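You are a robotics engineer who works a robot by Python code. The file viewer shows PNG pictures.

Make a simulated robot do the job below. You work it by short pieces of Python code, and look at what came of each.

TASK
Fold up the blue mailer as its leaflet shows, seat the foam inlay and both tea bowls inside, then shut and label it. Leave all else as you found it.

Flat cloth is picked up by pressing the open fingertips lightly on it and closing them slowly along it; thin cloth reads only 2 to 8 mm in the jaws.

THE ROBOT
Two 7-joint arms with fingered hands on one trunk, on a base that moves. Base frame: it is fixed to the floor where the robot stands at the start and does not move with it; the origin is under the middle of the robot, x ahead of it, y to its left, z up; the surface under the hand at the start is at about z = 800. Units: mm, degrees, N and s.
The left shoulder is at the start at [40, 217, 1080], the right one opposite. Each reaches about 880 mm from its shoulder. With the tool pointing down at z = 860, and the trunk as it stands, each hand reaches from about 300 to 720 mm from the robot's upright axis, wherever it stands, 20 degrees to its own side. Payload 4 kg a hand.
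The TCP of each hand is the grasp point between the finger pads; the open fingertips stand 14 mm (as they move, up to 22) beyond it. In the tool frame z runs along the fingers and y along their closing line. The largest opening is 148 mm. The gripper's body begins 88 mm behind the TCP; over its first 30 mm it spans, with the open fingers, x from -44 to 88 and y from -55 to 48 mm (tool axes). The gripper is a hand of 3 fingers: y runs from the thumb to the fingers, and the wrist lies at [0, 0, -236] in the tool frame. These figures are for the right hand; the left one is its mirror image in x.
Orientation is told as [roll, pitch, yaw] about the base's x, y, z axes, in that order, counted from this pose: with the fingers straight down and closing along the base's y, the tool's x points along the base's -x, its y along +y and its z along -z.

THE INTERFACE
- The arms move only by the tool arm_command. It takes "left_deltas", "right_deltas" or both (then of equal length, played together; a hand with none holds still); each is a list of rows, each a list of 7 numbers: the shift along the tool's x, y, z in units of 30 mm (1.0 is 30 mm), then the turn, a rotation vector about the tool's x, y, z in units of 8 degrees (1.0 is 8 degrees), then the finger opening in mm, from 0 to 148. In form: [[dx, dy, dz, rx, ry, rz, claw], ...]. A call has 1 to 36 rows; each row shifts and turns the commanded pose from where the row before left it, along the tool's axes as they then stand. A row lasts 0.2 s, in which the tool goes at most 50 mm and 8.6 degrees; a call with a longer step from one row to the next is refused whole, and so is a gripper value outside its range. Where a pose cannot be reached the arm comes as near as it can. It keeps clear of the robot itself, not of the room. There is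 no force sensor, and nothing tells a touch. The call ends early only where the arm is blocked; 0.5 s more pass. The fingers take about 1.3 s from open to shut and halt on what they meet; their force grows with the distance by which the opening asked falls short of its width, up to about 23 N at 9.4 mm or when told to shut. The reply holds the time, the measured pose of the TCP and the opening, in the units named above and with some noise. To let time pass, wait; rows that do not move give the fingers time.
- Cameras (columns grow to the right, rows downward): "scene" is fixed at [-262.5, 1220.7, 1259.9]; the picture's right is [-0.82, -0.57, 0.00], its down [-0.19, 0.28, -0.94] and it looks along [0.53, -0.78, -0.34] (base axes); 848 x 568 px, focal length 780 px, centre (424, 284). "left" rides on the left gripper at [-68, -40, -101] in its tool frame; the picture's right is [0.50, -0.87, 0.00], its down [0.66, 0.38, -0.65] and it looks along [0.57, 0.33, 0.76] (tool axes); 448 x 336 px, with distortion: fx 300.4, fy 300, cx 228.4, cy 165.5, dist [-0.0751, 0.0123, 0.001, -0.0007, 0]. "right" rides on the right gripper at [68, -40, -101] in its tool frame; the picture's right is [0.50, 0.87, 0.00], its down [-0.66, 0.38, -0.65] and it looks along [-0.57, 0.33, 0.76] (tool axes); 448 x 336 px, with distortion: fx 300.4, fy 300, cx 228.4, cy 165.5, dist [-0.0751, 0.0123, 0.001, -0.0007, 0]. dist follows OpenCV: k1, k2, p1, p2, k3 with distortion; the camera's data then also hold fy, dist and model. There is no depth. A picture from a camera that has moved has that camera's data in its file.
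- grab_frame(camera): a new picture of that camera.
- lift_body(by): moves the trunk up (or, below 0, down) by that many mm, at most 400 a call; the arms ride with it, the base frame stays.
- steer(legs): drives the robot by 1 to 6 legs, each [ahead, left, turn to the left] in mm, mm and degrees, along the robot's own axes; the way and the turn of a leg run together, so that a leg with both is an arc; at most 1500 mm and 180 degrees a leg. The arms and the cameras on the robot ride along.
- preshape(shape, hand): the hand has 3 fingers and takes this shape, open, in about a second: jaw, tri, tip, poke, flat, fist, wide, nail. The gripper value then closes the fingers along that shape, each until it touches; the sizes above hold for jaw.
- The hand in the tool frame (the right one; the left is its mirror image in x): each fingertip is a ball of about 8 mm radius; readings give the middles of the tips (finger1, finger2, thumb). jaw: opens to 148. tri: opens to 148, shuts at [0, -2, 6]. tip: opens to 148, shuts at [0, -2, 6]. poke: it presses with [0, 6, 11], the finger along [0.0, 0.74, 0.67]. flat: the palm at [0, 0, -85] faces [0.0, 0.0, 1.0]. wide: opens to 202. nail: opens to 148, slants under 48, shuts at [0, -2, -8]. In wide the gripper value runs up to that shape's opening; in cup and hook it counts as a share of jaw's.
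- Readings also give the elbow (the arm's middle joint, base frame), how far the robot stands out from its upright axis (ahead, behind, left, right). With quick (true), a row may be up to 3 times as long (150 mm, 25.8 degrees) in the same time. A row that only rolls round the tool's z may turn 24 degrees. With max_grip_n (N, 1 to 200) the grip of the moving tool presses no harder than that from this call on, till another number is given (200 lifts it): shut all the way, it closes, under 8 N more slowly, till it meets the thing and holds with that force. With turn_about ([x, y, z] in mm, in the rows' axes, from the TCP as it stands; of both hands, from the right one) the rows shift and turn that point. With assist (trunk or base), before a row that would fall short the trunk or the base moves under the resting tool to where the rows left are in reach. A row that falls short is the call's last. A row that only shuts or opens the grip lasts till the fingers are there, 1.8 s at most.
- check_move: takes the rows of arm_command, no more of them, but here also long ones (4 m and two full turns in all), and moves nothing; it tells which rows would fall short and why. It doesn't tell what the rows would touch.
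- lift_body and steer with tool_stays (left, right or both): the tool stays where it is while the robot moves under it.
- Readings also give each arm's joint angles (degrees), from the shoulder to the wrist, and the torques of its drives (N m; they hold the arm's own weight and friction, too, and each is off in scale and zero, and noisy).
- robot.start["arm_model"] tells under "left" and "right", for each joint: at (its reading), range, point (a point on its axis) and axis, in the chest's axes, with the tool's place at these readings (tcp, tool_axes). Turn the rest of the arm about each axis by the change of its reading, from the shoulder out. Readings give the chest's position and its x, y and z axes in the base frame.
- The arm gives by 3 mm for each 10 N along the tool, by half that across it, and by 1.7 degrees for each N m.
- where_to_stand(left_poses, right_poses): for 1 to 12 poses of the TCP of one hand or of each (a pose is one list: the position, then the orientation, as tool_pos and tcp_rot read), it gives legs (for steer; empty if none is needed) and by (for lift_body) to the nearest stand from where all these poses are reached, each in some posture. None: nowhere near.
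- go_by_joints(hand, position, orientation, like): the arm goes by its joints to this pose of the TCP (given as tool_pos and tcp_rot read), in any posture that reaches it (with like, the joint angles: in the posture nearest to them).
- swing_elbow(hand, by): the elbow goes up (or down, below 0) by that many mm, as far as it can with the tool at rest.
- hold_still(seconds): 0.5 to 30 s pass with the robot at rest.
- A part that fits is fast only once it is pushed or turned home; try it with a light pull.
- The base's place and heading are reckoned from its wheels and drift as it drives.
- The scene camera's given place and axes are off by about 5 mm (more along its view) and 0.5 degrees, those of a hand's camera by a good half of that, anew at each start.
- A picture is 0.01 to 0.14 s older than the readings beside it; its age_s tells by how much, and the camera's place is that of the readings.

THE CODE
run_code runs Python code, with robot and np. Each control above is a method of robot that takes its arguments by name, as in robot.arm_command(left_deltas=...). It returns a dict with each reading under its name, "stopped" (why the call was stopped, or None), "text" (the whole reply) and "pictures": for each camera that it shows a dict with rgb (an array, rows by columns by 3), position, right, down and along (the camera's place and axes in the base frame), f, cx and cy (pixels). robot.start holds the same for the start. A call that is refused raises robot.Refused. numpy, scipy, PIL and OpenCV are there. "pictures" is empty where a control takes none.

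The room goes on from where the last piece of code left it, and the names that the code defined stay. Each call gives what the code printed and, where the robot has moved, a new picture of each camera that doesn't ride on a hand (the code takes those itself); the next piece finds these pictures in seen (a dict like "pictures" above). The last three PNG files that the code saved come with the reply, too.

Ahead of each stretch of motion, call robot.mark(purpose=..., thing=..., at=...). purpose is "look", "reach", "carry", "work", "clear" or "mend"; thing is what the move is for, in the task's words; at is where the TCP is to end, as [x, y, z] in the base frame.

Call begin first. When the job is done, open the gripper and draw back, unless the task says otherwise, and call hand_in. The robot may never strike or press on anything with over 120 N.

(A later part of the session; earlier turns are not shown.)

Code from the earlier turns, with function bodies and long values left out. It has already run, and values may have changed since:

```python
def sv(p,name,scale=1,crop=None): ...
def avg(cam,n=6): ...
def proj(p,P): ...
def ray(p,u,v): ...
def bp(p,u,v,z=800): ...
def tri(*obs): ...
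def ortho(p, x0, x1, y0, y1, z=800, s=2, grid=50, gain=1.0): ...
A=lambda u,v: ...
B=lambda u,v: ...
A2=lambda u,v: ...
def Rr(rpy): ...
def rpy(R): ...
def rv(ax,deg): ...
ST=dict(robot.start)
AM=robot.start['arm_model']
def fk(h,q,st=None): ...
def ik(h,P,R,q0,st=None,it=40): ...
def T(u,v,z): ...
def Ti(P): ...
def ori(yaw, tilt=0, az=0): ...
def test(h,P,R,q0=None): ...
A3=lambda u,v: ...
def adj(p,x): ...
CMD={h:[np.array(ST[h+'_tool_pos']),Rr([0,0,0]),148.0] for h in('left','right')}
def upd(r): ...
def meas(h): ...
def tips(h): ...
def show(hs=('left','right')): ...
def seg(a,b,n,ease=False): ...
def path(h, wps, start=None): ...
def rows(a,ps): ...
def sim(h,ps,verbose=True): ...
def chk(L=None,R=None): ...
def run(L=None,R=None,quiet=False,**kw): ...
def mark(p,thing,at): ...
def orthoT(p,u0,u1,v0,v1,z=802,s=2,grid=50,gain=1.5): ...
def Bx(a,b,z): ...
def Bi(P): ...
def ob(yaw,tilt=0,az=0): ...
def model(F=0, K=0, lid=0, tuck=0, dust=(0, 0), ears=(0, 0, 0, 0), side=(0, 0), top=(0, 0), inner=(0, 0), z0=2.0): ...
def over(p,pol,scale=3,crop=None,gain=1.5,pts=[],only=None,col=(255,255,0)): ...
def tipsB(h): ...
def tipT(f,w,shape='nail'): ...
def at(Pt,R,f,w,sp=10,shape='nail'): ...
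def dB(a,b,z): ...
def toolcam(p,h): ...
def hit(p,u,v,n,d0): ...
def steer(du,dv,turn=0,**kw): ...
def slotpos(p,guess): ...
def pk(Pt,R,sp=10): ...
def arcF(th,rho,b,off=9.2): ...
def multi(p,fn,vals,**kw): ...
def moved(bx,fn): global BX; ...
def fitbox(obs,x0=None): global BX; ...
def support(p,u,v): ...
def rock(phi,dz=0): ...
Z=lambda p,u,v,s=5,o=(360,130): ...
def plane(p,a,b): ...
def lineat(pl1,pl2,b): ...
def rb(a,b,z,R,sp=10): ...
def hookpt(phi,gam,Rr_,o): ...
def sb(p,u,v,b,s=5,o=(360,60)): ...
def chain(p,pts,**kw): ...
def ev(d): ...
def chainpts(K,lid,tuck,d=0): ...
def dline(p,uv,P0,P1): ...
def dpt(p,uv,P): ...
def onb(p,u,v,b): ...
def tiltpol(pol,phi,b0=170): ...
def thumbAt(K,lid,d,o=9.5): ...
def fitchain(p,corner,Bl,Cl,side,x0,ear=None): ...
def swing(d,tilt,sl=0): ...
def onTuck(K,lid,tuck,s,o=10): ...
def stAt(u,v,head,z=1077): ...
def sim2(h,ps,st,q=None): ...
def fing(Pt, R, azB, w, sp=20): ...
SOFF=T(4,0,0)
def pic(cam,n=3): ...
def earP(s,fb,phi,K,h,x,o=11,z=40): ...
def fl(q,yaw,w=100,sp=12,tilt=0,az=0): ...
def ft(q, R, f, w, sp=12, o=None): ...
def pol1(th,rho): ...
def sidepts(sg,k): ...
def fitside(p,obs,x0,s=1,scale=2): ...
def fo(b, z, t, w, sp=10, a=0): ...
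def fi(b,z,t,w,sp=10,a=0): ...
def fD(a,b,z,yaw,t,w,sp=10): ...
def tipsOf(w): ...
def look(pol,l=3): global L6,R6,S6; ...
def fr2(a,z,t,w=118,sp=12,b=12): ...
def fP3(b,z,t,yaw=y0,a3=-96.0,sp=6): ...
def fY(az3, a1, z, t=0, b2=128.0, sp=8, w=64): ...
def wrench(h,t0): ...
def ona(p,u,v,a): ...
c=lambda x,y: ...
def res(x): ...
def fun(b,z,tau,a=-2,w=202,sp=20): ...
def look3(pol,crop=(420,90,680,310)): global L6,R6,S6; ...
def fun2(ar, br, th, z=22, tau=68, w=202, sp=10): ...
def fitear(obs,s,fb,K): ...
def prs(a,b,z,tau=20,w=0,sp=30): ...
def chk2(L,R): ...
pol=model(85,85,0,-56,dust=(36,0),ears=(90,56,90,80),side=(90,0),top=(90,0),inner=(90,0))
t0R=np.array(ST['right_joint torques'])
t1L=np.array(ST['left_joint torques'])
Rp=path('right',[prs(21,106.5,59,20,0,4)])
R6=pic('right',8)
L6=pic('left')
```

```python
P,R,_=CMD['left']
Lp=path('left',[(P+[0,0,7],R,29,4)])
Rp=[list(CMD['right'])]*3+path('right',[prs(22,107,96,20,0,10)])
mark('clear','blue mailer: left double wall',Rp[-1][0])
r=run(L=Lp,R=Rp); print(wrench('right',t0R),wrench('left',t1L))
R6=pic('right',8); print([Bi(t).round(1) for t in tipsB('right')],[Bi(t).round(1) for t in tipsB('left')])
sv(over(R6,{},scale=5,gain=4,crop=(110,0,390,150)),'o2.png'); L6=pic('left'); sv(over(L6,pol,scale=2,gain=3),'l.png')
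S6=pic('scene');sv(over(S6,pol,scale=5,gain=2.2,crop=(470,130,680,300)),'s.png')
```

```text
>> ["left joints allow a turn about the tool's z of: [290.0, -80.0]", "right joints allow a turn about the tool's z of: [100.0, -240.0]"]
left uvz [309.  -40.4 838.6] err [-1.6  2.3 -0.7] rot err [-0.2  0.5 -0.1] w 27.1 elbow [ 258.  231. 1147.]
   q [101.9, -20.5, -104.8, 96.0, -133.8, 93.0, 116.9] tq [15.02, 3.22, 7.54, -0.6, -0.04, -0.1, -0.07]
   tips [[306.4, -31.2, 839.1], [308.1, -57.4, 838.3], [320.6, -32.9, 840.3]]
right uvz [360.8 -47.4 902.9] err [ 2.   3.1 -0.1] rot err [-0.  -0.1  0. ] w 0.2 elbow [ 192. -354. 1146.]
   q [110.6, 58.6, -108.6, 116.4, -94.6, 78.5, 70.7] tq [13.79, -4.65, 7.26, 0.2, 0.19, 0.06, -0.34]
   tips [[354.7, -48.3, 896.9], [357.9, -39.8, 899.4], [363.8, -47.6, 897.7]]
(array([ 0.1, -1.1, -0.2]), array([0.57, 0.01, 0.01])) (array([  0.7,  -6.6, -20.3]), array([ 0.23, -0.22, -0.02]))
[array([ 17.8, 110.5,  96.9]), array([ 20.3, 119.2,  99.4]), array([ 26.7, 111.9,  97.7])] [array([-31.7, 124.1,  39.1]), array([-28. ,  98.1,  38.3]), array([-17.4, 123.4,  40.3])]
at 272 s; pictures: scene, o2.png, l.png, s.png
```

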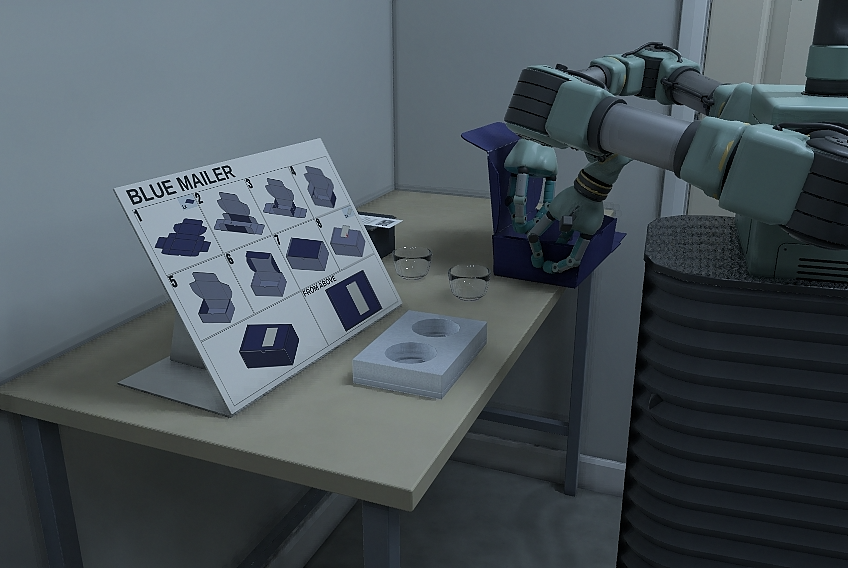

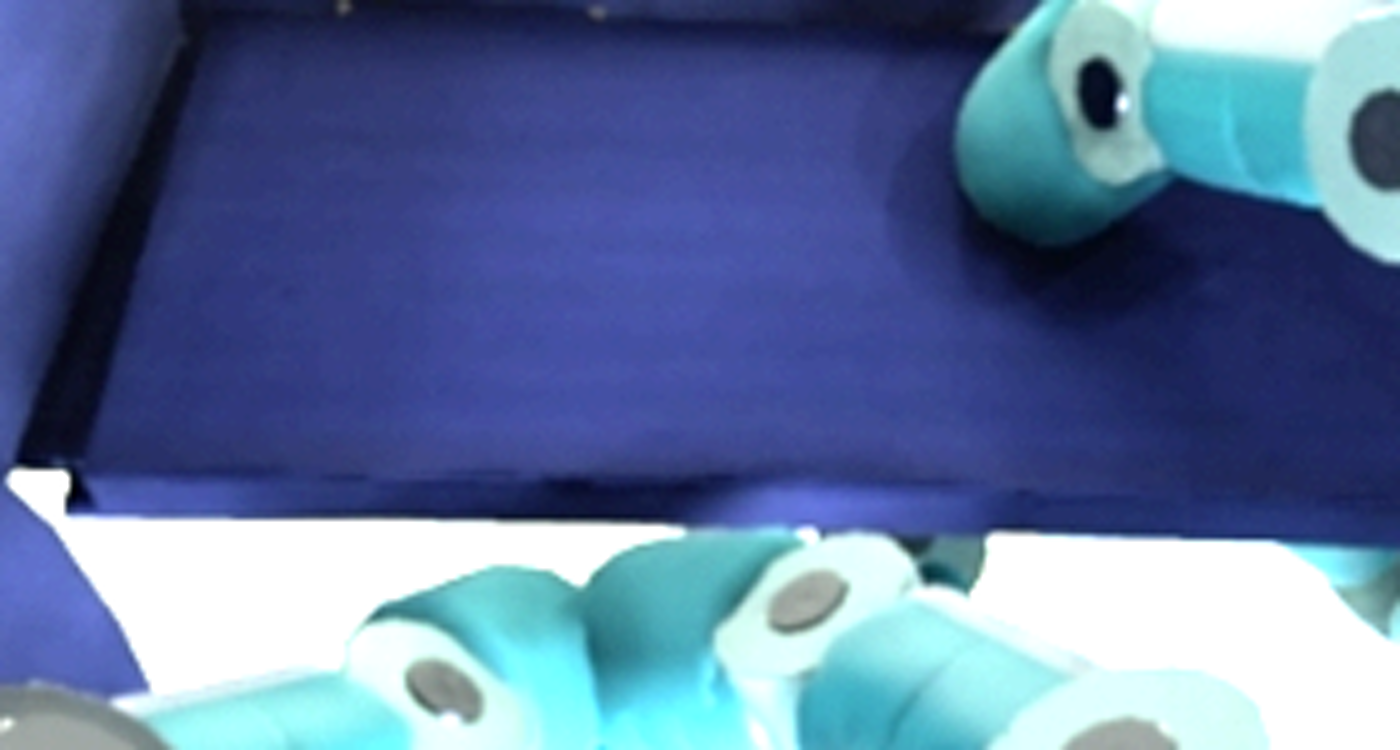

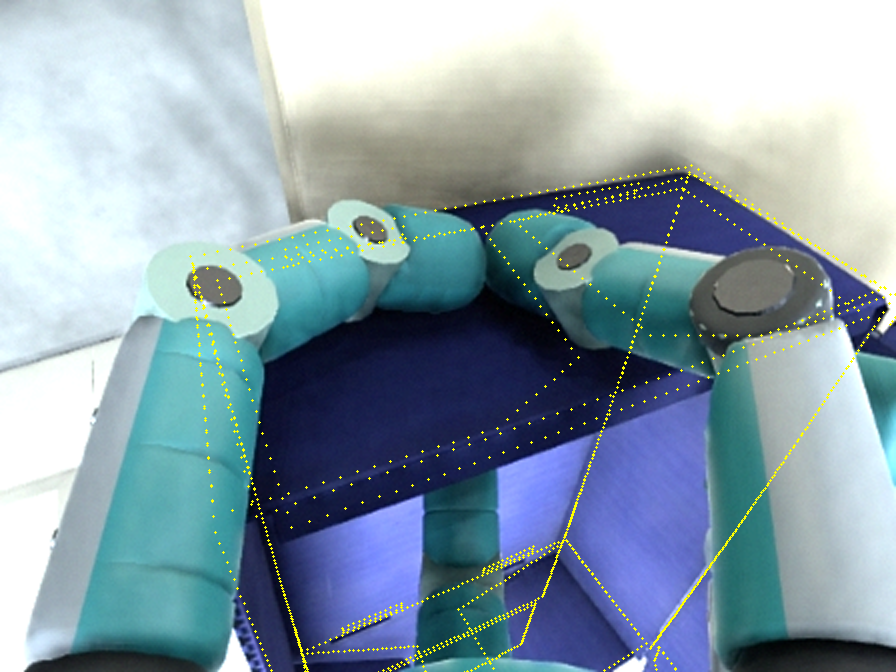

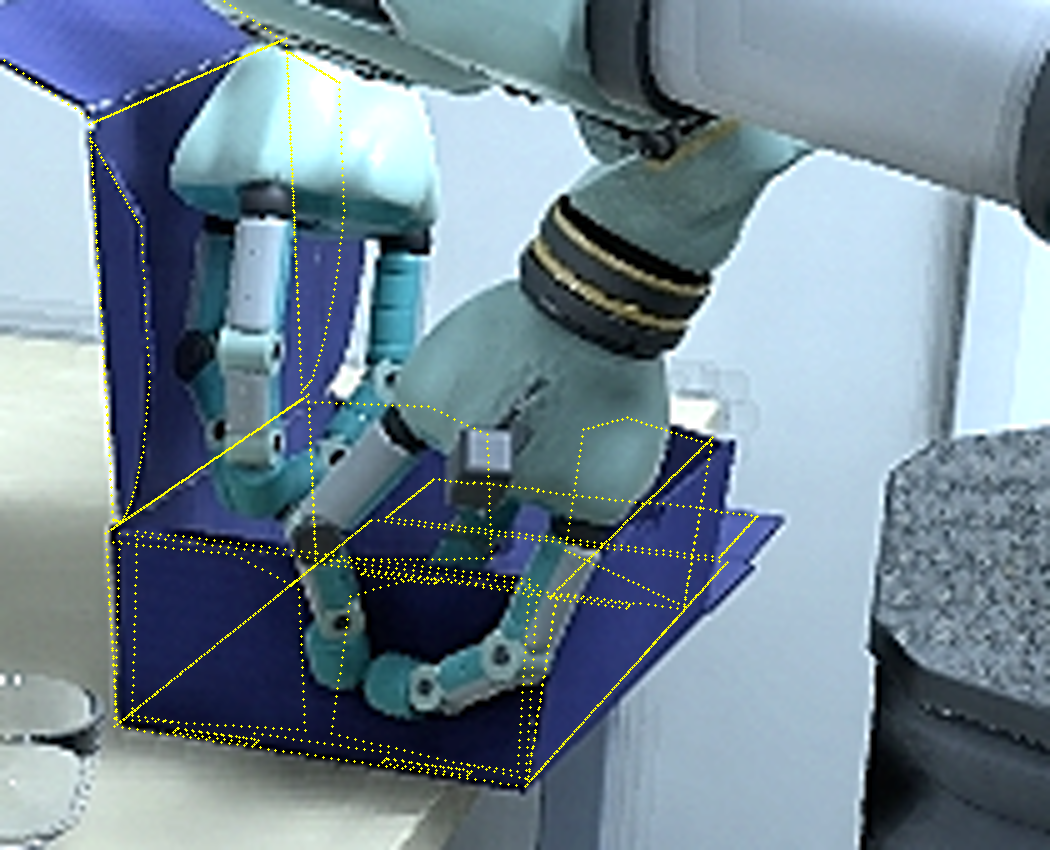

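```python
fitbox([(L6,689/2,172/2,(76.5,117.5,0)),(S6,470+525/5,130+790/5,(-76.5,117.5,0)),(S6,470+117/5,130+724/5,(76.5,117.5,0)),(S6,470+783/5,130+517/5,(-72,-265,2.5)),(S6,470+755/5,130+568/5,(-76.5,-189,2.5)),(L6,480/2,574/2,(24,-110.5,2.5)),(R6,110+345/5,8/5,(54,109,2.5))])
db=Bx(0,1,0)-Bx(0,0,0); da=Bx(1,0,0)-Bx(0,0,0)
print('table edge a at b=-250',Bi(T(290.5,-408,800)))
def pf(q,f,phi,tau,w,sp=14,taz=None):
    # right hand: finger with tool angle f lies toward box azimuth phi and is the lowest by tilt tau; its tip at box point q
    yaw=phi-{30:150,150:30,270:270}[f]
    R=ob(yaw,tau,phi+180 if taz is None else taz)
    return (Bx(*q)-R@tipT(f,w,'jaw'),R,float(w),sp)
Rt=ob(60)
print([(f,np.round(np.degrees(np.arctan2(*(Bi(Bx(0,0,0)+Rt@tipT(f,60,'jaw'))[1::-1]))))) for f in (30,150,270)])
def sideT(psi,chi,s,a,o=11):
    # tip centre on the outer face of the right inner wall; psi: outer wall from flat, chi: fold of the top creases
    H2=np.array([116,1.2])+73*ev(psi); k1=min(chi,90); H3=H2+6*ev(psi+k1); d=ev(psi+chi); n=np.array([d[1],-d[0]])
    q=H3+s*d+o*n; return np.array([a,-q[0],q[1]])
print(sideT(0,0,59,-36),sideT(90,0,59,-36),sideT(90,90,52,-30))
for f in (30,150):
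    seq=[pf((-36,-285,-13),f,240,35,60),pf((-36,-254,-13),f,240,35,60)]+[pf(sideT(p,0,59,-36),f,np.interp(p,[0,20,90],[240,240,185]),35,60) for p in (15,30,45,60,75,90)]+[pf(sideT(90,c,54,-30),f,ph,t,w) for c,ph,t,w in((30,165,28,60),(60,130,18,66),(90,90,8,74))]+[pf((-25,-60,45),f,90,0,74)]
    Rp=path('right',[(Bx(0,-185,110),ob(120),102,36),(Bx(0,-185,46),ob(120),102),(Bx(0,-106,46),ob(120),102),(Bx(0,-170,105),ob(120),80)]+seq)
    q=np.array(ST['right_joint angles']);Q=[];E=[]
    for p in Rp: q,e,el=ik('right',p[0],p[1],q); Q.append(q);E.append([*Ti(el),*Ti(p[0]-236*p[1][:,2]),e])
    print(f,np.min(Q,0).round(),np.max(Q,0).round(),np.min(E,0).round(),np.max(E,0).round())
```

```text
fit [ 326.6 -159.4   -5.6] res [-0.7 -0.5 -0.5  0.5 -0.3  1.  -1.1  0.  -2.3 -1.  -2.2  1.7 -1.   0.4]
table edge a at b=-250 [ -11.56392089 -250.98200879    0.        ]
[(30, np.float64(-150.0)), (150, np.float64(90.0)), (270, np.float64(-30.0))]
[ -36.  -254.    -9.8] [ -36.  -127.   139.2] [-30.  -58.   85.2]
30 [ 113.   62. -134.   87. -140.   83.  -39.] [ 153.  113. -111.  138.  -95.  119.  168.] [ -65. -445.  967.  169. -527. 1007.    0.] [ 174. -370. 1168.  352. -156. 1163.    0.]
150 [ 113.   62. -132.   87. -140.   83. -159.] [ 146.  112. -111.  138.  -95.  119.   58.] [ -70. -445.  981.  169. -527. 1007.    0.] [ 174. -370. 1156.  352. -156. 1163.    0.]
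at 272 s; pictures: none, as the robot has not moved
```

```python
P,R,_=CMD['left']; RL=ob(120)
Lp=[list(CMD['left'])]*2+path('left',[(P-62*R[:,2],R,46,16),(Bx(0,65,105),RL,50,22),(Bx(12,48,24),RL,50,24),(Bx(12,48,4),RL,50,8)])
Re=ob(120,8,0)
def ear(b,z,w=102,sp=20):
    m=(tipT(150,w,'jaw')+tipT(270,w,'jaw'))/2
    return (Bx(0,b,z)-Re@m,Re,float(w),sp)
Rp=path('right',[(Bx(15,60,130),ob(68,15,80),10,28),(ear(-150,100)[0],Re,102,36),ear(-160,42,sp=22)])
print([Bi(Rp[-1][0]+Rp[-1][1]@tipT(f,102,'jaw')).round() for f in (30,150,270)])
sim('left',Lp);sim('right',Rp);chk2(Lp,Rp)
```

```text
[array([   0., -248.,   42.]), array([ -51., -160.,   35.]), array([  51., -160.,   49.])]
left 17 rows; ik err 41.6 elbow v 216.0 227.0 z 1075.0 end [ 260.  217. 1075.] q [  89.  -22.  -99.   64. -112.   87.   80.]
right 14 rows; ik err 0.0 elbow v -443.0 -365.0 z 1072.0 end [  13. -443. 1072.] q [ 133.   92. -131.  113. -127.  103.  -30.]
left hand would fall short: row 9, 10, 11, 12, 13, 14 (row 9: joint 2 at its end (1 is at the shoulder); short by 7.0 mm and 2.0 degrees; no clear posture reaches the last pose from here; it does with the base 71.0 mm ahead and -71.0 to the left; it does with the tool turned by [-4.0, -30.0, 0.0] degrees about the base axes; with assist the robot looks for a place from which the rows are in reach)
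at 272 s; pictures: scene
```

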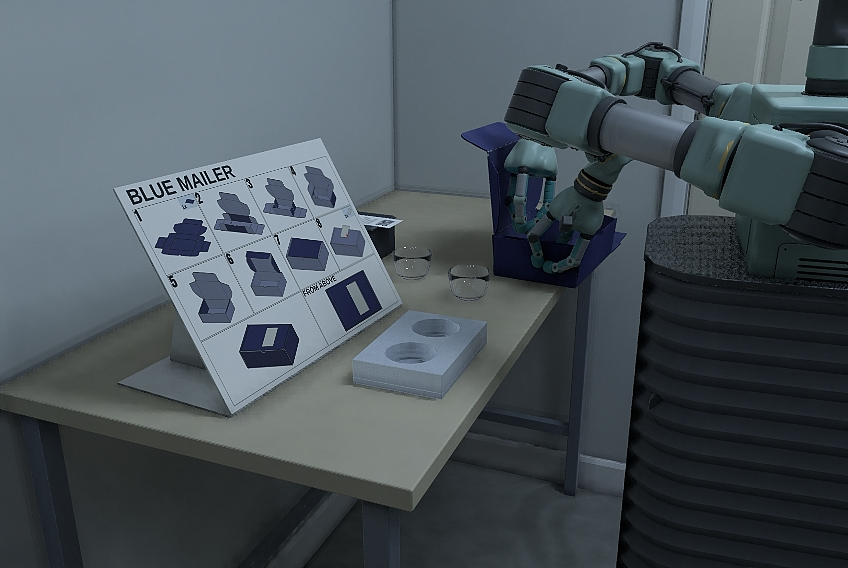

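```python
print(AM['left']['range'],AM['right']['range'],ST['stands out'],ST['chest position'],ST['trunk travel left (down, up)'])
f=30
seq=[pf((-36,-285,-13),f,240,35,60),pf((-36,-254,-13),f,240,35,60)]+[pf(sideT(p,0,59,-36),f,np.interp(p,[0,20,90],[240,240,185]),35,60) for p in (15,30,45,60,75,90)]+[pf(sideT(90,c,54,-30),f,ph,t,w) for c,ph,t,w in((30,165,28,60),(60,130,18,66),(90,90,8,74))]+[pf((-25,-60,45),f,90,0,74),(Bx(-25,-113,47),ob(-60,26,0),0)]
Rall=Rp+path('right',[ear(-77,42),ear(-150,100)]+seq,start=Rp[-1])
Lall=Lp+path('left',[(Bx(12,30,105),RL,0),(Bx(25,-110,92),ob(120,25,270),0)],start=Lp[-1])
for u,v,hd in[(-102,134,5.4),(-102,134,-10),(-102,134,-18),(-102,60,-5),(-102,80,-12),(-102,20,0),(-80,90,-15)]:
    print(u,v,hd); st=stAt(u,v,hd)
    sim2('left',Lall,st); sim2('right',Rall,st)
```

```text
[[-66.0, 170.0], [-23.0, 147.0], [-147.0, 147.0], [2.0, 144.0], [-164.0, 164.0], [-164.0, 164.0], [-172.0, 172.0]] [[-66.0, 170.0], [-23.0, 147.0], [-147.0, 147.0], [2.0, 144.0], [-164.0, 164.0], [-164.0, 164.0], [-172.0, 172.0]] [489.0, 276.0, 285.0, 590.0] [-123.8, 107.2, 1081.8] [-253.0, 253.0]
-102 134 5.4
  left err 87.4 elbow v 217.0 228.0 u 246.0 258.0 z 1055.0 qmin [  85.  -22. -105.   63. -133.   62.   76.] qmax [109. -20. -83.  99. -96. 107. 116.]
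  right err 4.2 elbow v -444.0 -364.0 u -63.0 178.0 z 957.0 qmin [  99.   60. -144.   86. -146.   82.  -40.] qmax [158. 114. -99. 139. -95. 115. 171.]
-102 134 -10
  left err 19.7 elbow v 119.0 212.0 u 264.0 308.0 z 1082.0 qmin [  93.  -22. -108.   47. -135.   72.   73.] qmax [109.  -6. -90. 110. -95. 104. 126.]
  right err 0.3 elbow v -454.0 -339.0 u -99.0 151.0 z 1013.0 qmin [  59.   38. -127.   79. -147.   68.  -39.] qmax [124.  83. -57. 130. -68. 111. 171.]
-102 134 -18
  left err 0.1 elbow v 100.0 202.0 u 290.0 334.0 z 1093.0 qmin [  92.  -15. -109.   50. -136.   80.   82.] qmax [ 110.    2.  -88.  115. -105.  103.  131.]
  right err 0.3 elbow v -449.0 -321.0 u -102.0 135.0 z 1009.0 qmin [  68.   27. -123.   72. -148.   64.  -40.] qmax [120.  70. -66. 124. -68. 106. 168.]
-102 60 -5
  left err 0.1 elbow v 98.0 210.0 u 278.0 307.0 z 1095.0 qmin [  92.  -18. -109.   58. -138.   80.   78.] qmax [ 110.    0.  -88.  121. -103.  100.  127.]
  right err 7.0 elbow v -528.0 -377.0 u -83.0 200.0 z 972.0 qmin [  49.   36. -129.   99. -159.   60.  -19.] qmax [128.  90. -43. 139. -78. 133. 171.]
-102 80 -12
  left err 0.2 elbow v 102.0 203.0 u 300.0 327.0 z 1095.0 qmin [  92.  -13. -109.   61. -138.   80.   83.] qmax [ 110.    4.  -88.  122. -104.  102.  130.]
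  right err 0.2 elbow v -507.0 -357.0 u -90.0 173.0 z 970.0 qmin [  56.   29. -125.   91. -161.   61.  -25.] qmax [122.  78. -51. 133. -71. 121. 169.]
-102 20 0
  left err 0.1 elbow v 97.0 214.0 u 276.0 294.0 z 1097.0 qmin [  93.  -17. -109.   63. -139.   80.   77.] qmax [ 110.    1.  -89.  124. -102.   99.  125.]
  right err 16.0 elbow v -565.0 -394.0 u -74.0 233.0 z 961.0 qmin [  45.   37. -135.  109. -163.   63.   -8.] qmax [137.  98. -38. 143. -90. 146. 171.]
-80 90 -15
  left err 0.2 elbow v 106.0 194.0 u 331.0 356.0 z 1093.0 qmin [  92.  -10. -109.   67. -138.   80.   89.] qmax [ 110.    4.  -88.  124. -105.  105.  135.]
  right err 0.3 elbow v -497.0 -358.0 u -92.0 174.0 z 971.0 qmin [  57.   28. -125.   90. -159.   62.  -28.] qmax [122.  77. -52. 135. -71. 121. 169.]
at 272 s; pictures: none, as the robot has not moved
```

```python
mark('reach','blue mailer: right side',Bx(0,-180,110))
steer(0,-14,-23,tool_stays='both')
for h in CMD: CMD[h]=[*meas(h),CMD[h][2]]
show(); print([Bi(t).round(1) for t in tipsB('right')],[Bi(t).round(1) for t in tipsB('left')])
P,R,_=CMD['left']
Lp=[list(CMD['left'])]*2+path('left',[(P-62*R[:,2],R,46,16),(Bx(0,65,105),RL,50,22),(Bx(12,48,50),RL,50,24)])
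Rp=path('right',[(Bx(15,60,130),ob(68,15,80),10,28),(ear(-158,100)[0],Re,102,36)])
sim('left',Lp);sim('right',Rp);chk2(Lp,Rp)
look3(model(85,85,0,-56,dust=(36,0),ears=(90,56,90,80),side=(90,0),top=(90,0),inner=(90,0)),crop=(470,130,680,300))
```

```text
base [-105.3  120.2    0. ] -3.9 None
left uvz [313.1 -34.6 839.6] err [0. 0. 0.] rot err [0. 0. 0.] w 29.2 elbow [ 337.  199. 1156.]
   q [103.2, 2.3, -109.2, 115.4, -138.2, 100.1, 131.9] tq [17.16, 1.92, 6.82, 0.07, 0.01, 0.08, -0.04]
   tips [[309.8, -26.3, 840.2], [313.2, -50.7, 840.1], [323.5, -28.0, 842.4]]
right uvz [362.2 -40.6 902.7] err [0. 0. 0.] rot err [0. 0. 0.] w 0.2 elbow [ 155. -317. 1159.]
   q [103.8, 24.9, -102.7, 95.0, -87.6, 77.6, 59.1] tq [19.26, -1.82, 7.93, -0.2, 0.3, 0.21, -0.37]
   tips [[356.2, -41.6, 896.7], [359.3, -33.1, 899.2], [365.2, -40.8, 897.5]]
[array([ 18. , 120.1,  96.7]), array([ 20.2, 128.9,  99.2]), array([ 26.9, 121.7,  97.5])] [array([-29.7, 130.7,  40.2]), array([-23.9, 106.8,  40.1]), array([-15.9, 130.4,  42.4])]
left 13 rows; ik err 0.1 elbow v 163.0 205.0 z 1125.0 end [ 327.  163. 1125.] q [  98.   -3. -101.   75. -109.   97.   88.]
right 11 rows; ik err 0.0 elbow v -423.0 -327.0 z 1166.0 end [  11. -423. 1186.] q [ 118.   51. -122.   97. -103.   85.  -25.]
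every row is in reach
[array([-29.7, 130.7,  40.2]), array([-23.9, 106.8,  40.1]), array([-15.9, 130.4,  42.4])] [array([ 18. , 120.1,  96.7]), array([ 20.2, 128.9,  99.2]), array([ 26.9, 121.7,  97.5])]
at 278 s; pictures: scene, l.png, s.png, o.png
```

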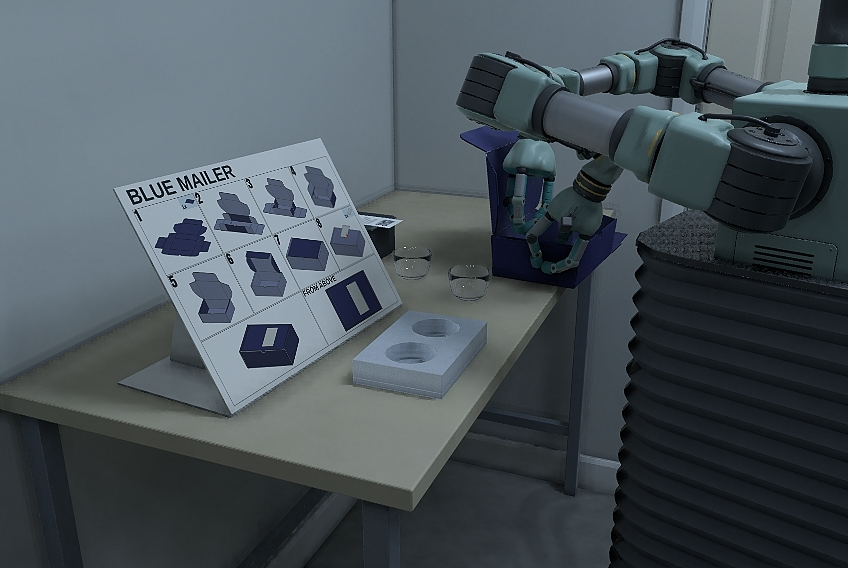

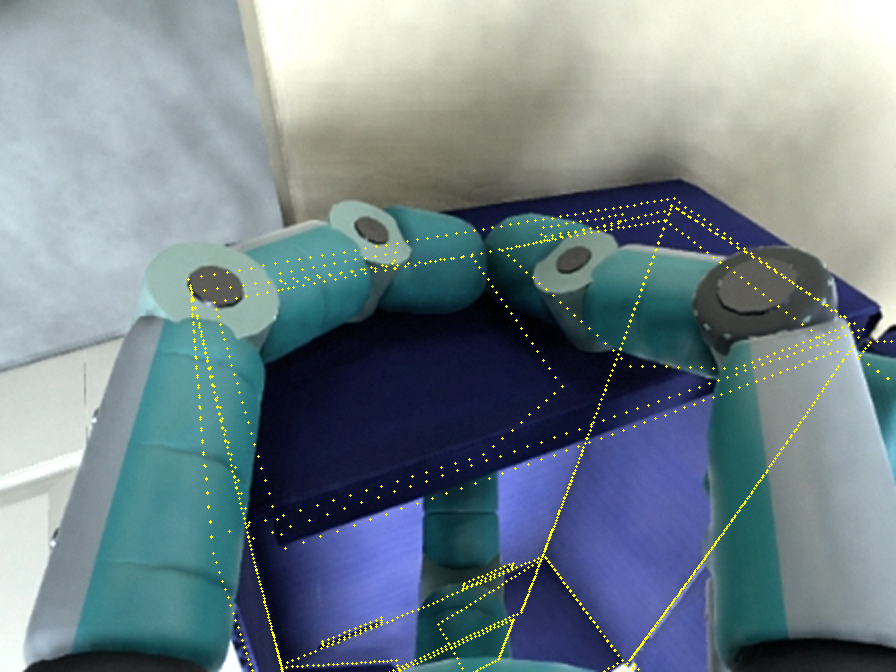

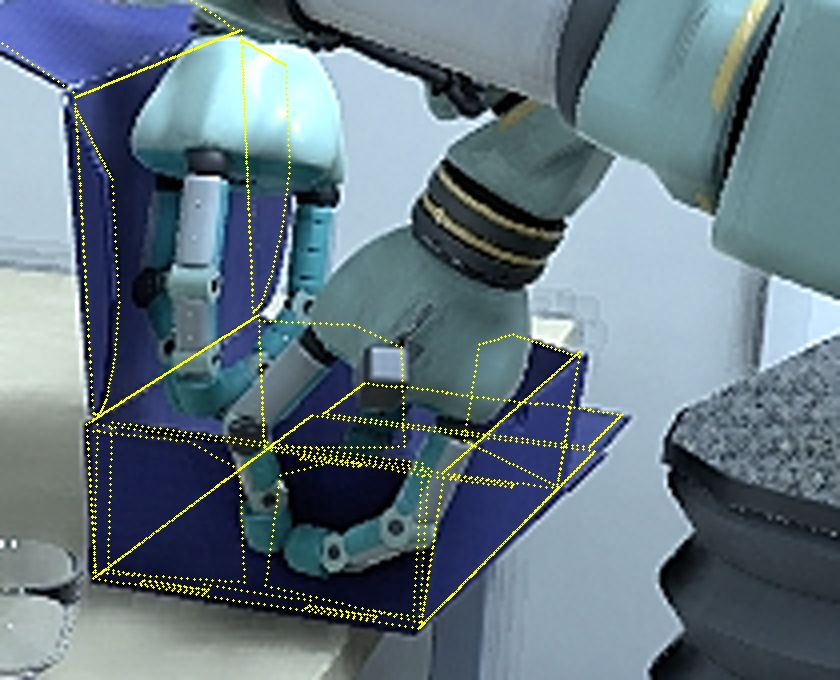

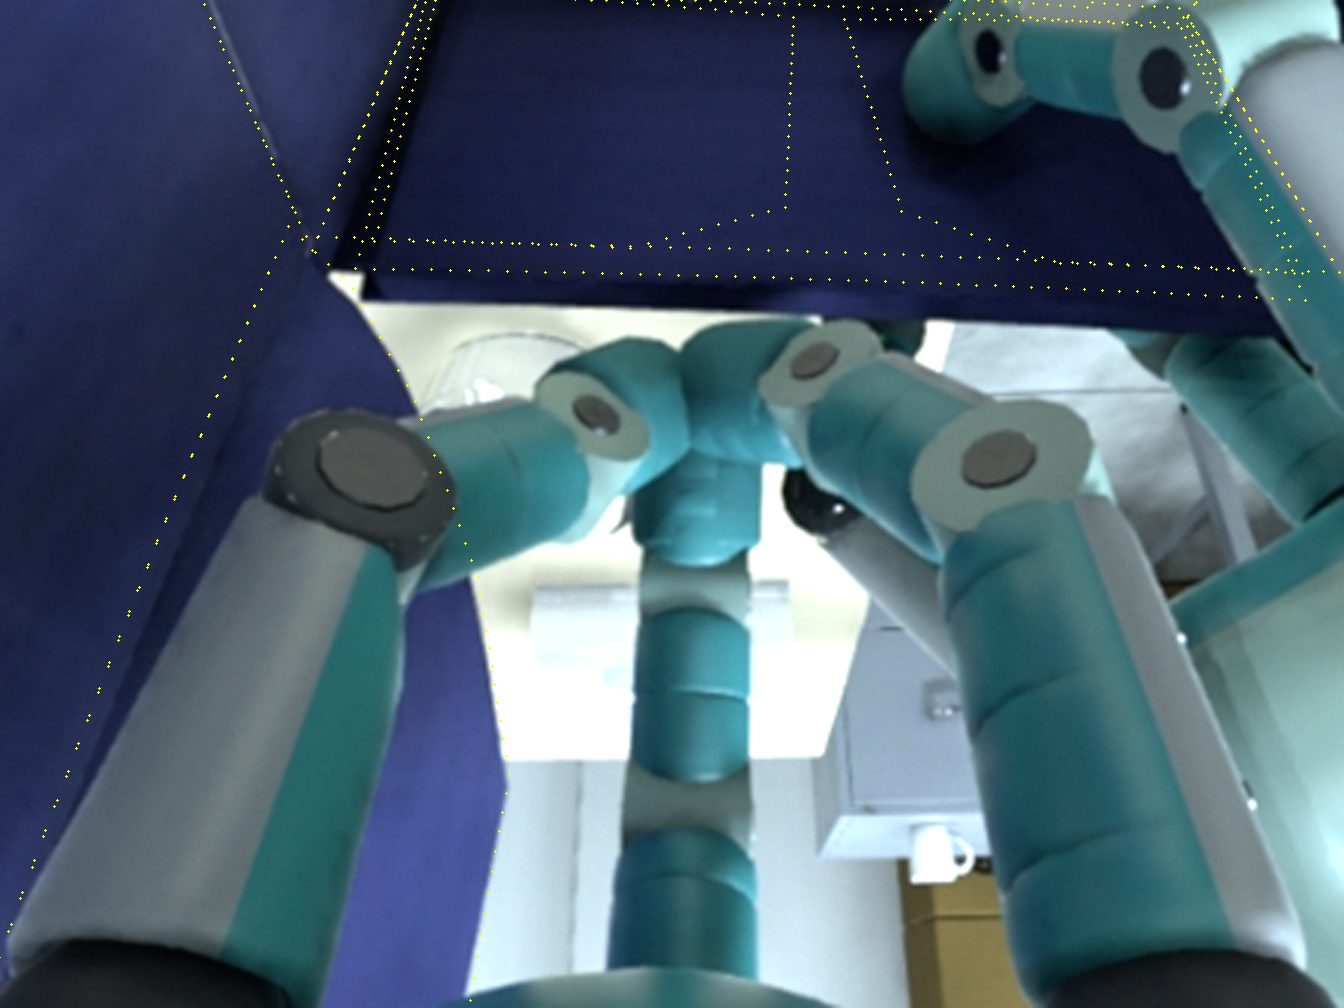

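```python
BX=[329.5,-151.5,-5.0]; RL=ob(120); Re=ob(120,8,0)
P,R,_=CMD['left']
Lp=[list(CMD['left'])]*2+path('left',[(P-62*R[:,2],R,46,16),(Bx(0,65,105),RL,50,22),(Bx(12,48,40),RL,50,24)])
Rp=path('right',[(Bx(12,60,130),ob(68,15,80),10,28),(ear(-158,100)[0],Re,102,36)])
mark('reach','blue mailer: base and right ears',Rp[-1][0])
run(L=Lp,R=Rp)
pol=model(84,84,0,-56,dust=(36,0),ears=(90,56,90,80),side=(90,0),top=(90,0),inner=(90,0))
look3(pol,crop=(470,130,680,300))
```

```text
>> ["left joints allow a turn about the tool's z of: [260.0, -110.0]", "right joints allow a turn about the tool's z of: [200.0, -140.0]"]
left uvz [ 344.3 -103.4  841. ] err [-1.4  1.3  1. ] rot err [0.1 0.  0.2] w 50.6 elbow [ 332.  177. 1121.]
   q [96.6, -1.3, -100.9, 78.1, -110.7, 96.6, 90.7] tq [19.23, 0.96, 7.19, -0.41, 0.05, -0.24, -0.01]
   tips [[316.8, -85.6, 834.9], [341.2, -134.8, 835.2], [374.9, -89.6, 834.8]]
right uvz [ 312.4 -341.4  905.1] err [ 0.1 -3.2 -0.8] rot err [0.1 0.1 0. ] w 100.4 elbow [  13. -420. 1188.]
   q [118.2, 50.7, -121.9, 98.0, -102.8, 85.1, -24.5] tq [16.24, -6.22, 7.89, -0.72, 0.06, 0.14, -0.32]
   tips [[307.6, -398.9, 899.2], [265.9, -307.5, 892.3], [366.9, -316.7, 906.2]]
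[array([-18.4,  64.5,  34.9]), array([10.2, 17.7, 35.2]), array([39.9, 65.6, 34.8])] [array([  -0.3, -248.3,   99.2]), array([ -49.7, -161. ,   92.3]), array([  51.6, -161.3,  106.2])]
at 281 s; pictures: scene, l.png, s.png, o.png
```

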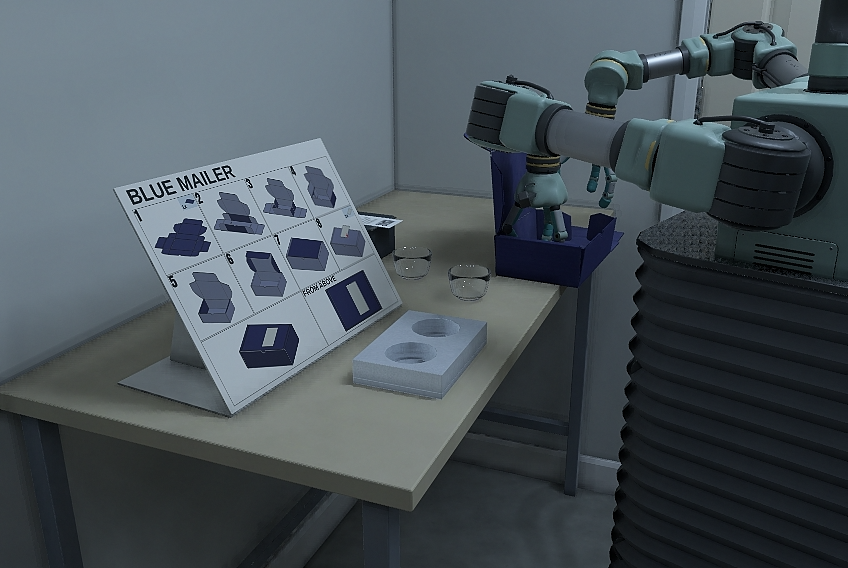

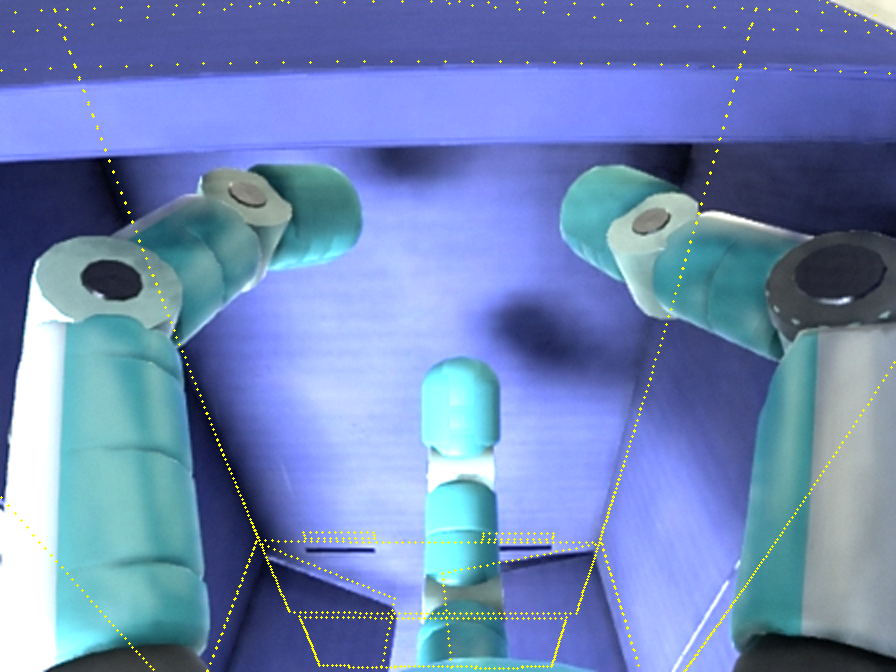

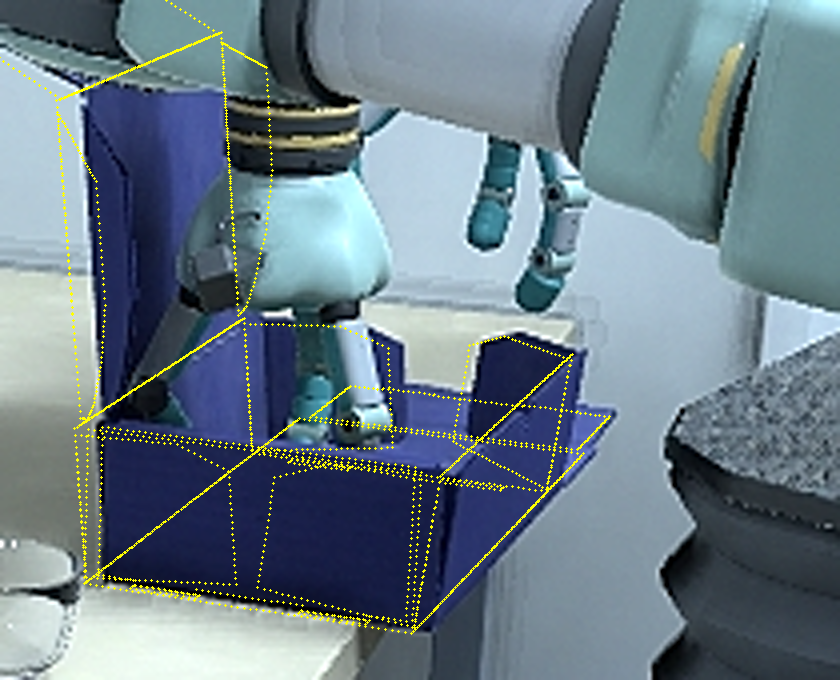

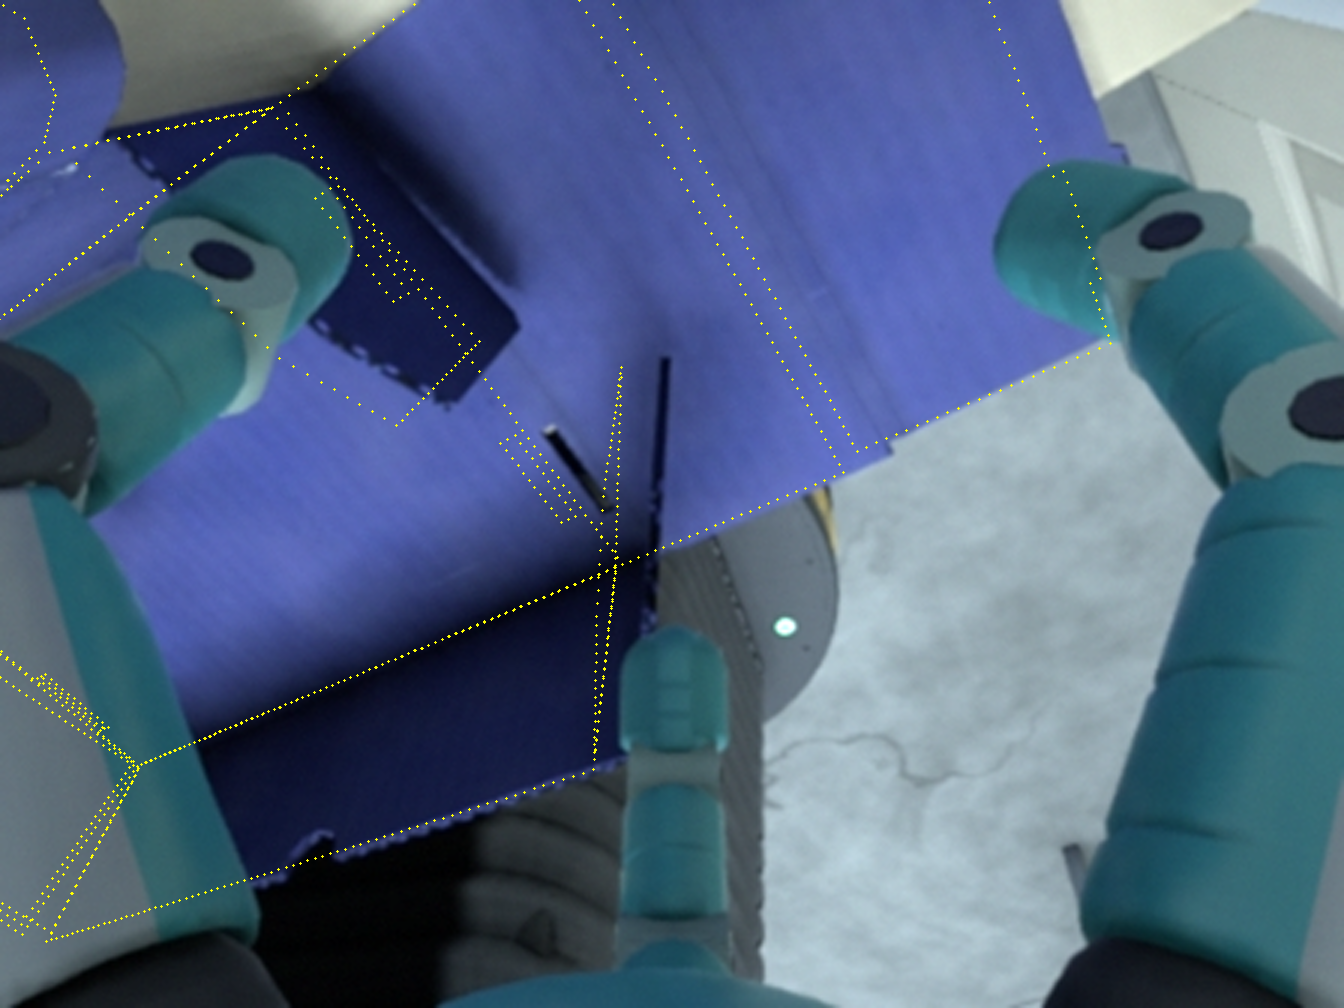

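```python
def refitL(): 
    return [(L6,306/2,550/2,(-55,-110.5,2.5)),(L6,375/2,550/2,(-24,-110.5,2.5)),(L6,552/2,548/2,(55,-110.5,2.5))]
obsR=[(R6,893/3,452/3,(-76.5,-189,2.5)),(R6,549/3,428/3,(-24,-110.5,2.5)),(R6,316/3,88/3,(76.5,-116,2.5)),(R6,1108/3,142/3,(-25,-265,2.5))]
fitbox(refitL()); print(onb(L6,448/2,146/2,108.75))
fitbox(obsR); fitbox(obsR+refitL())
fitear([(R6,519/3,326/3,2,72)],-1,1,84);fitear([(R6,665/3,358/3,2,72)],-1,-1,84)
B0=list(BX)
fitbox([(S6,470+430/4,130+632/4,(-76.5,117.5,0)),(S6,470+101/4,130+583/4,(76.5,117.5,0)),(S6,470+617/4,130+412/4,(-72,-265,2.5)),(S6,470+598/4,130+452/4,(-76.5,-189,2.5))]); BX=B0
print(SOFF,Bi(T(290.5,-410,800)))
print('table edge by R cam',[Ti(R6['position']+ray(R6,u/3,v/3)*(800-R6['position'][2])/ray(R6,u/3,v/3)[2]).round(1) for u,v in[(1102,98),(1250,8)]])
sv(over(R6,model(84,84,0,-56,dust=(36,0),ears=(90,56,90,80),side=(90,0),top=(90,0),inner=(90,0)),scale=3,gain=2),'o.png')
```

```text
fit [ 325.6 -161.7   -3.7] res [ 0.8 -0.2  0.2 -0.2 -0.9 -0.1]
[ 15.95930177 108.75        71.04071379]
fit [ 323.  -163.4   -3.3] res [-0.1  0.1  0.3 -0.1  0.2 -0.1 -0.3 -0.1]
fit [ 324.3 -163.3   -3.6] res [-0.8 -0.1 -0.5 -0.6 -0.3 -0.8 -0.7 -0.2  0.2  0.7 -0.6  0.7 -2.   0.7]
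[80.6] [-0.2 -0.3]
[55.9] [ 0.1 -3. ]
fit [ 323.9 -160.7   -4.6] res [-0.1  0.4  0.2  0.4  0.7 -0.  -0.8 -0.8]
[3.89748026 0.89980422 0.        ] [ -18.39865902 -248.37117882    0.        ]
table edge by R cam [array([ 291.1, -429.7,  800. ]), array([ 291.7, -463.4,  800. ])]
at 281 s; pictures: o.png
```

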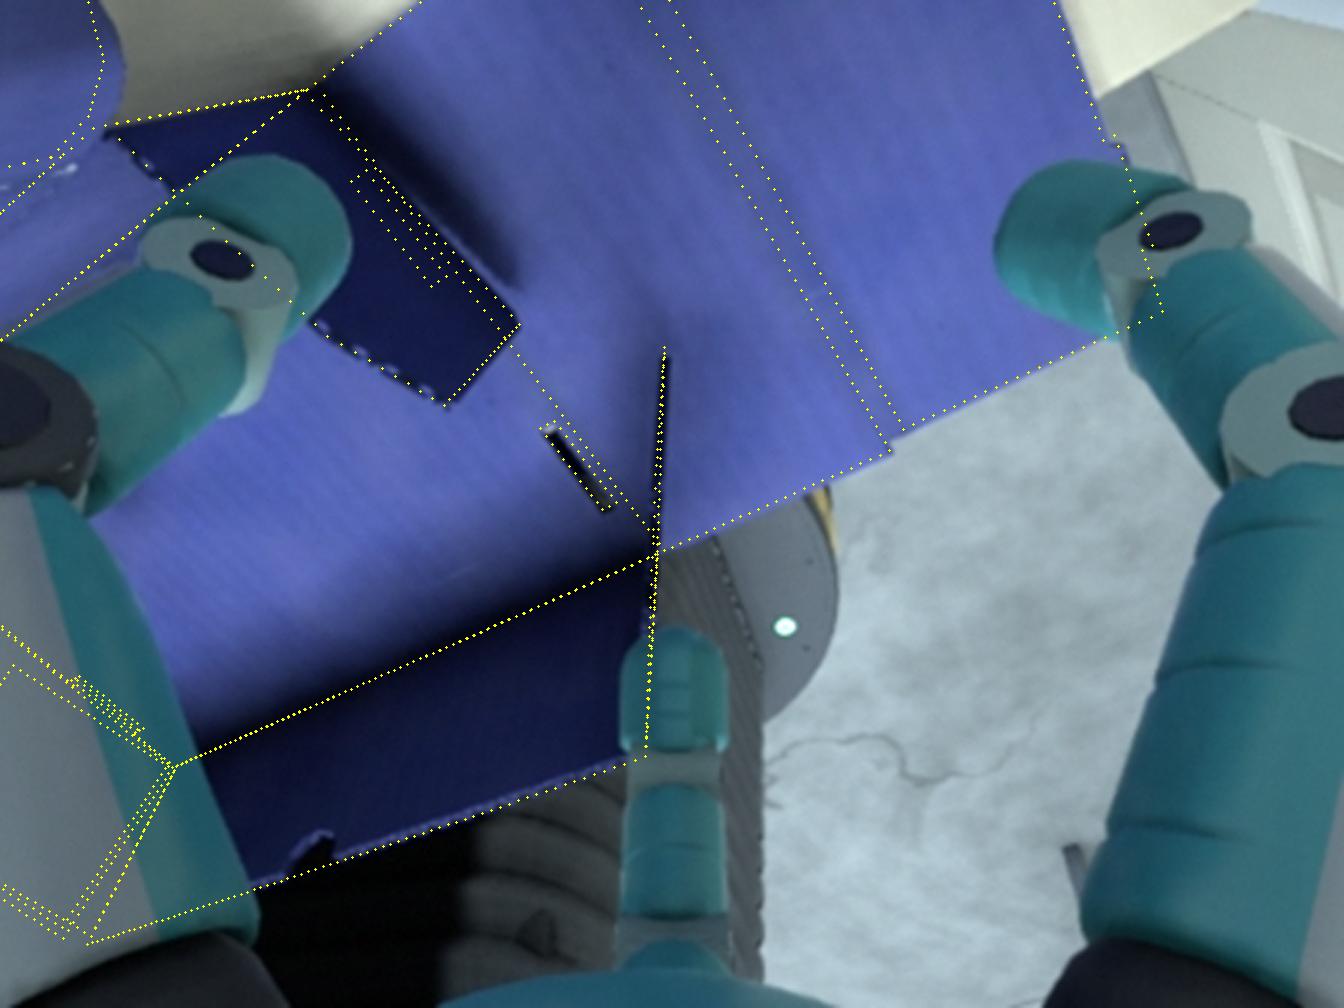

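```python
db=Bx(0,1,0)-Bx(0,0,0); da=Bx(1,0,0)-Bx(0,0,0); RL=ob(120); Re=ob(120,8,0)
t0L=np.array(ST['left_joint torques'])
Lp=path('left',[(Bx(12,48,20),RL,50,12),(Bx(12,48,3),RL,50,8)])
Rp=path('right',[ear(-166,75,sp=20),ear(-162,44,sp=16),ear(-120,42,sp=12),ear(-76,42,sp=10),ear(-118,72,sp=18),ear(-150,100,80,sp=24)])
Rp+=path('right',[pf((-38,-290,30),30,245,28,60,26),pf((-38,-287,-13),30,240,35,60,16)],start=Rp[-1])
sim('right',Rp);chk2(Lp,Rp)
mark('work','blue mailer: right ears in',ear(-76,42)[0])
run(L=Lp,R=Rp[:14]); print(wrench('left',t0L),[Bi(t).round(1) for t in tipsB('right')])
L6=pic('left'); sv(over(L6,model(84,84,0,-56,dust=(36,0),ears=(90,155,90,155),side=(90,0),top=(90,0),inner=(90,0)),scale=2,gain=2.5),'l.png'); print([Bi(p[0]).round().tolist() for p in Rp])
```

```text
right 26 rows; ik err 0.1 elbow v -458.0 -407.0 z 1083.0 end [ -48. -458. 1083.] q [  94.   65. -112.   72.  -68.   75.  -42.]
every row is in reach
>> ["left joints allow a turn about the tool's z of: [260.0, -100.0]", "right joints allow a turn about the tool's z of: [190.0, -160.0]"]
left uvz [ 341.3 -114.8  815.6] err [ 2.1  1.3 12.6] rot err [ 0.  -0.9  0.6] w 47.3 elbow [ 330.  163. 1103.]
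   q [93.8, -3.7, -102.1, 75.5, -112.8, 94.7, 93.6] tq [7.71, -1.28, 1.9, 0.98, 0.68, -0.94, -0.18]
   tips [[321.2, -101.8, 811.7], [339.5, -139.3, 812.6], [366.8, -101.7, 812.2]]
right uvz [ 316.9 -284.9  859.8] err [ 0.9 -2.4  1.9] rot err [0.1 0.1 0. ] w 102.2 elbow [  44. -412. 1169.]
   q [111.1, 46.8, -119.2, 103.7, -107.0, 80.0, -12.6] tq [16.72, -3.66, 7.75, -0.61, 0.2, 0.22, -0.38]
   tips [[313.5, -342.4, 853.9], [269.2, -252.6, 847.1], [370.8, -258.9, 860.9]]
(array([ 1. ,  3.6, 24.7]), array([ 0.37, -0.49,  0.16])) [array([   0.4, -179.5,   53.9]), array([-49.4, -92.6,  47.1]), array([ 52.3, -92.6,  60.9])]
[[-1.0, -185.0, 93.0], [-1.0, -196.0, 81.0], [-1.0, -194.0, 65.0], [-1.0, -192.0, 50.0], [-1.0, -181.0, 49.0], [-1.0, -171.0, 49.0], [-1.0, -160.0, 48.0], [-1.0, -150.0, 48.0], [-1.0, -141.0, 48.0], [-1.0, -132.0, 48.0], [-1.0, -123.0, 48.0], [-1.0, -114.0, 48.0], [-1.0, -106.0, 48.0], [-1.0, -120.0, 58.0], [-1.0, -134.0, 68.0], [-1.0, -148.0, 78.0], [-1.0, -161.0, 92.0], [-1.0, -174.0, 106.0], [-6.0, -192.0, 95.0], [-11.0, -209.0, 85.0], [-15.0, -227.0, 74.0], [-20.0, -245.0, 64.0], [-25.0, -262.0, 53.0], [-25.0, -262.0, 40.0], [-24.0, -263.0, 27.0], [-24.0, -263.0, 14.0]]
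at 285 s; pictures: scene, l.png
```

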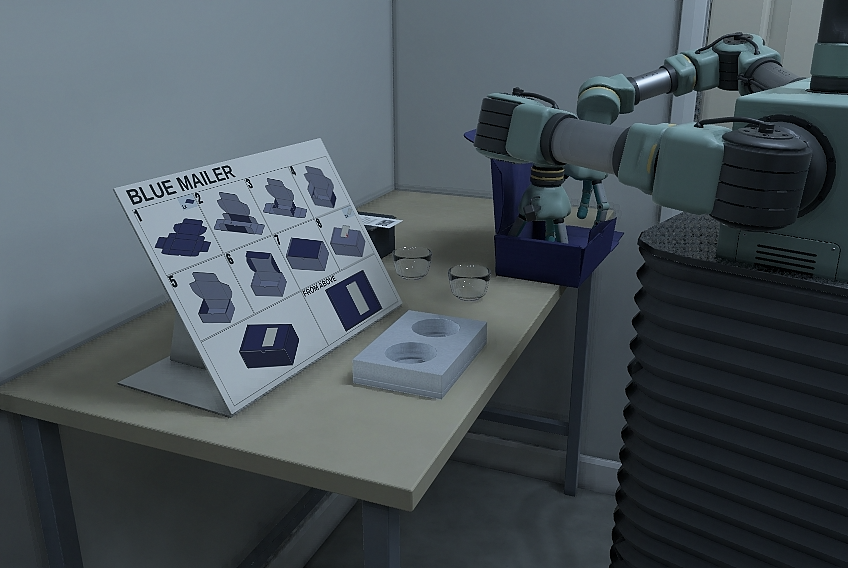

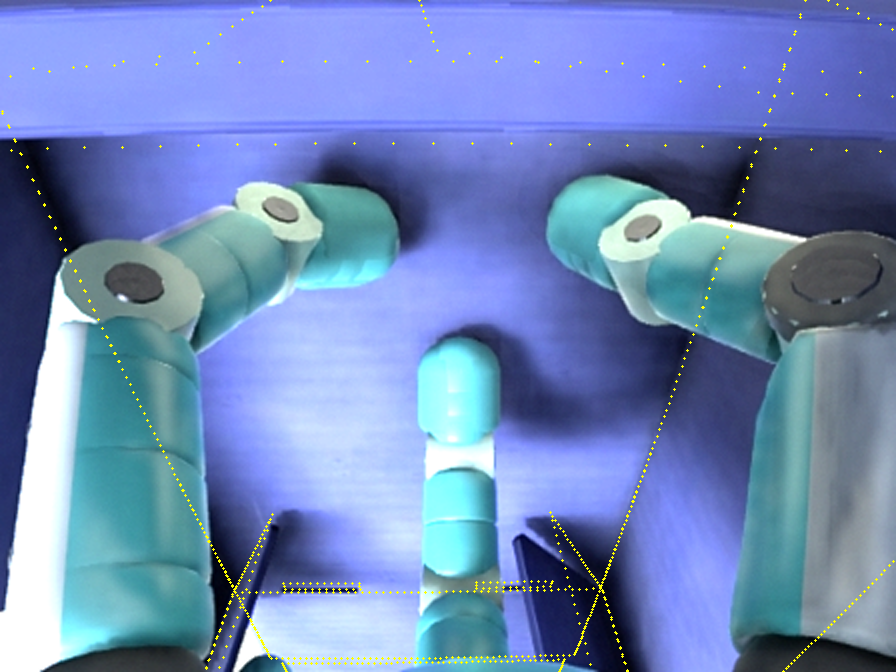

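```python
mark('reach','blue mailer: right side flap',Rp[-1][0])
run(R=Rp[14:])
pol=model(84,84,0,-56,dust=(36,0),ears=(90,84,90,82),side=(90,0),top=(90,0),inner=(90,0))
look3(pol,crop=(470,130,680,300))
```

```text
>> ["right joints allow a turn about the tool's z of: [220.0, -130.0]"]
right uvz [ 284.6 -425.1  815.2] err [ 0.7 -0.8  1.5] rot err [ 0.  -0.4 -0.1] w 60.4 elbow [ -53. -457. 1085.]
   q [92.8, 65.3, -109.6, 72.2, -68.5, 75.3, -41.9] tq [13.85, -1.33, 7.22, 0.19, 0.59, 0.26, -0.32]
   tips [[269.0, -448.4, 788.4], [267.4, -392.7, 821.7], [322.1, -427.4, 821.5]]
[array([-7. , 61.1, 11.8]), array([13.7, 24.7, 12.7]), array([38.6, 64. , 12.3])] [array([ -37.5, -288. ,  -11.6]), array([ -42.6, -232.5,   21.7]), array([  14.3, -263.7,   21.5])]
at 288 s; pictures: scene, l.png, s.png, o.png
```

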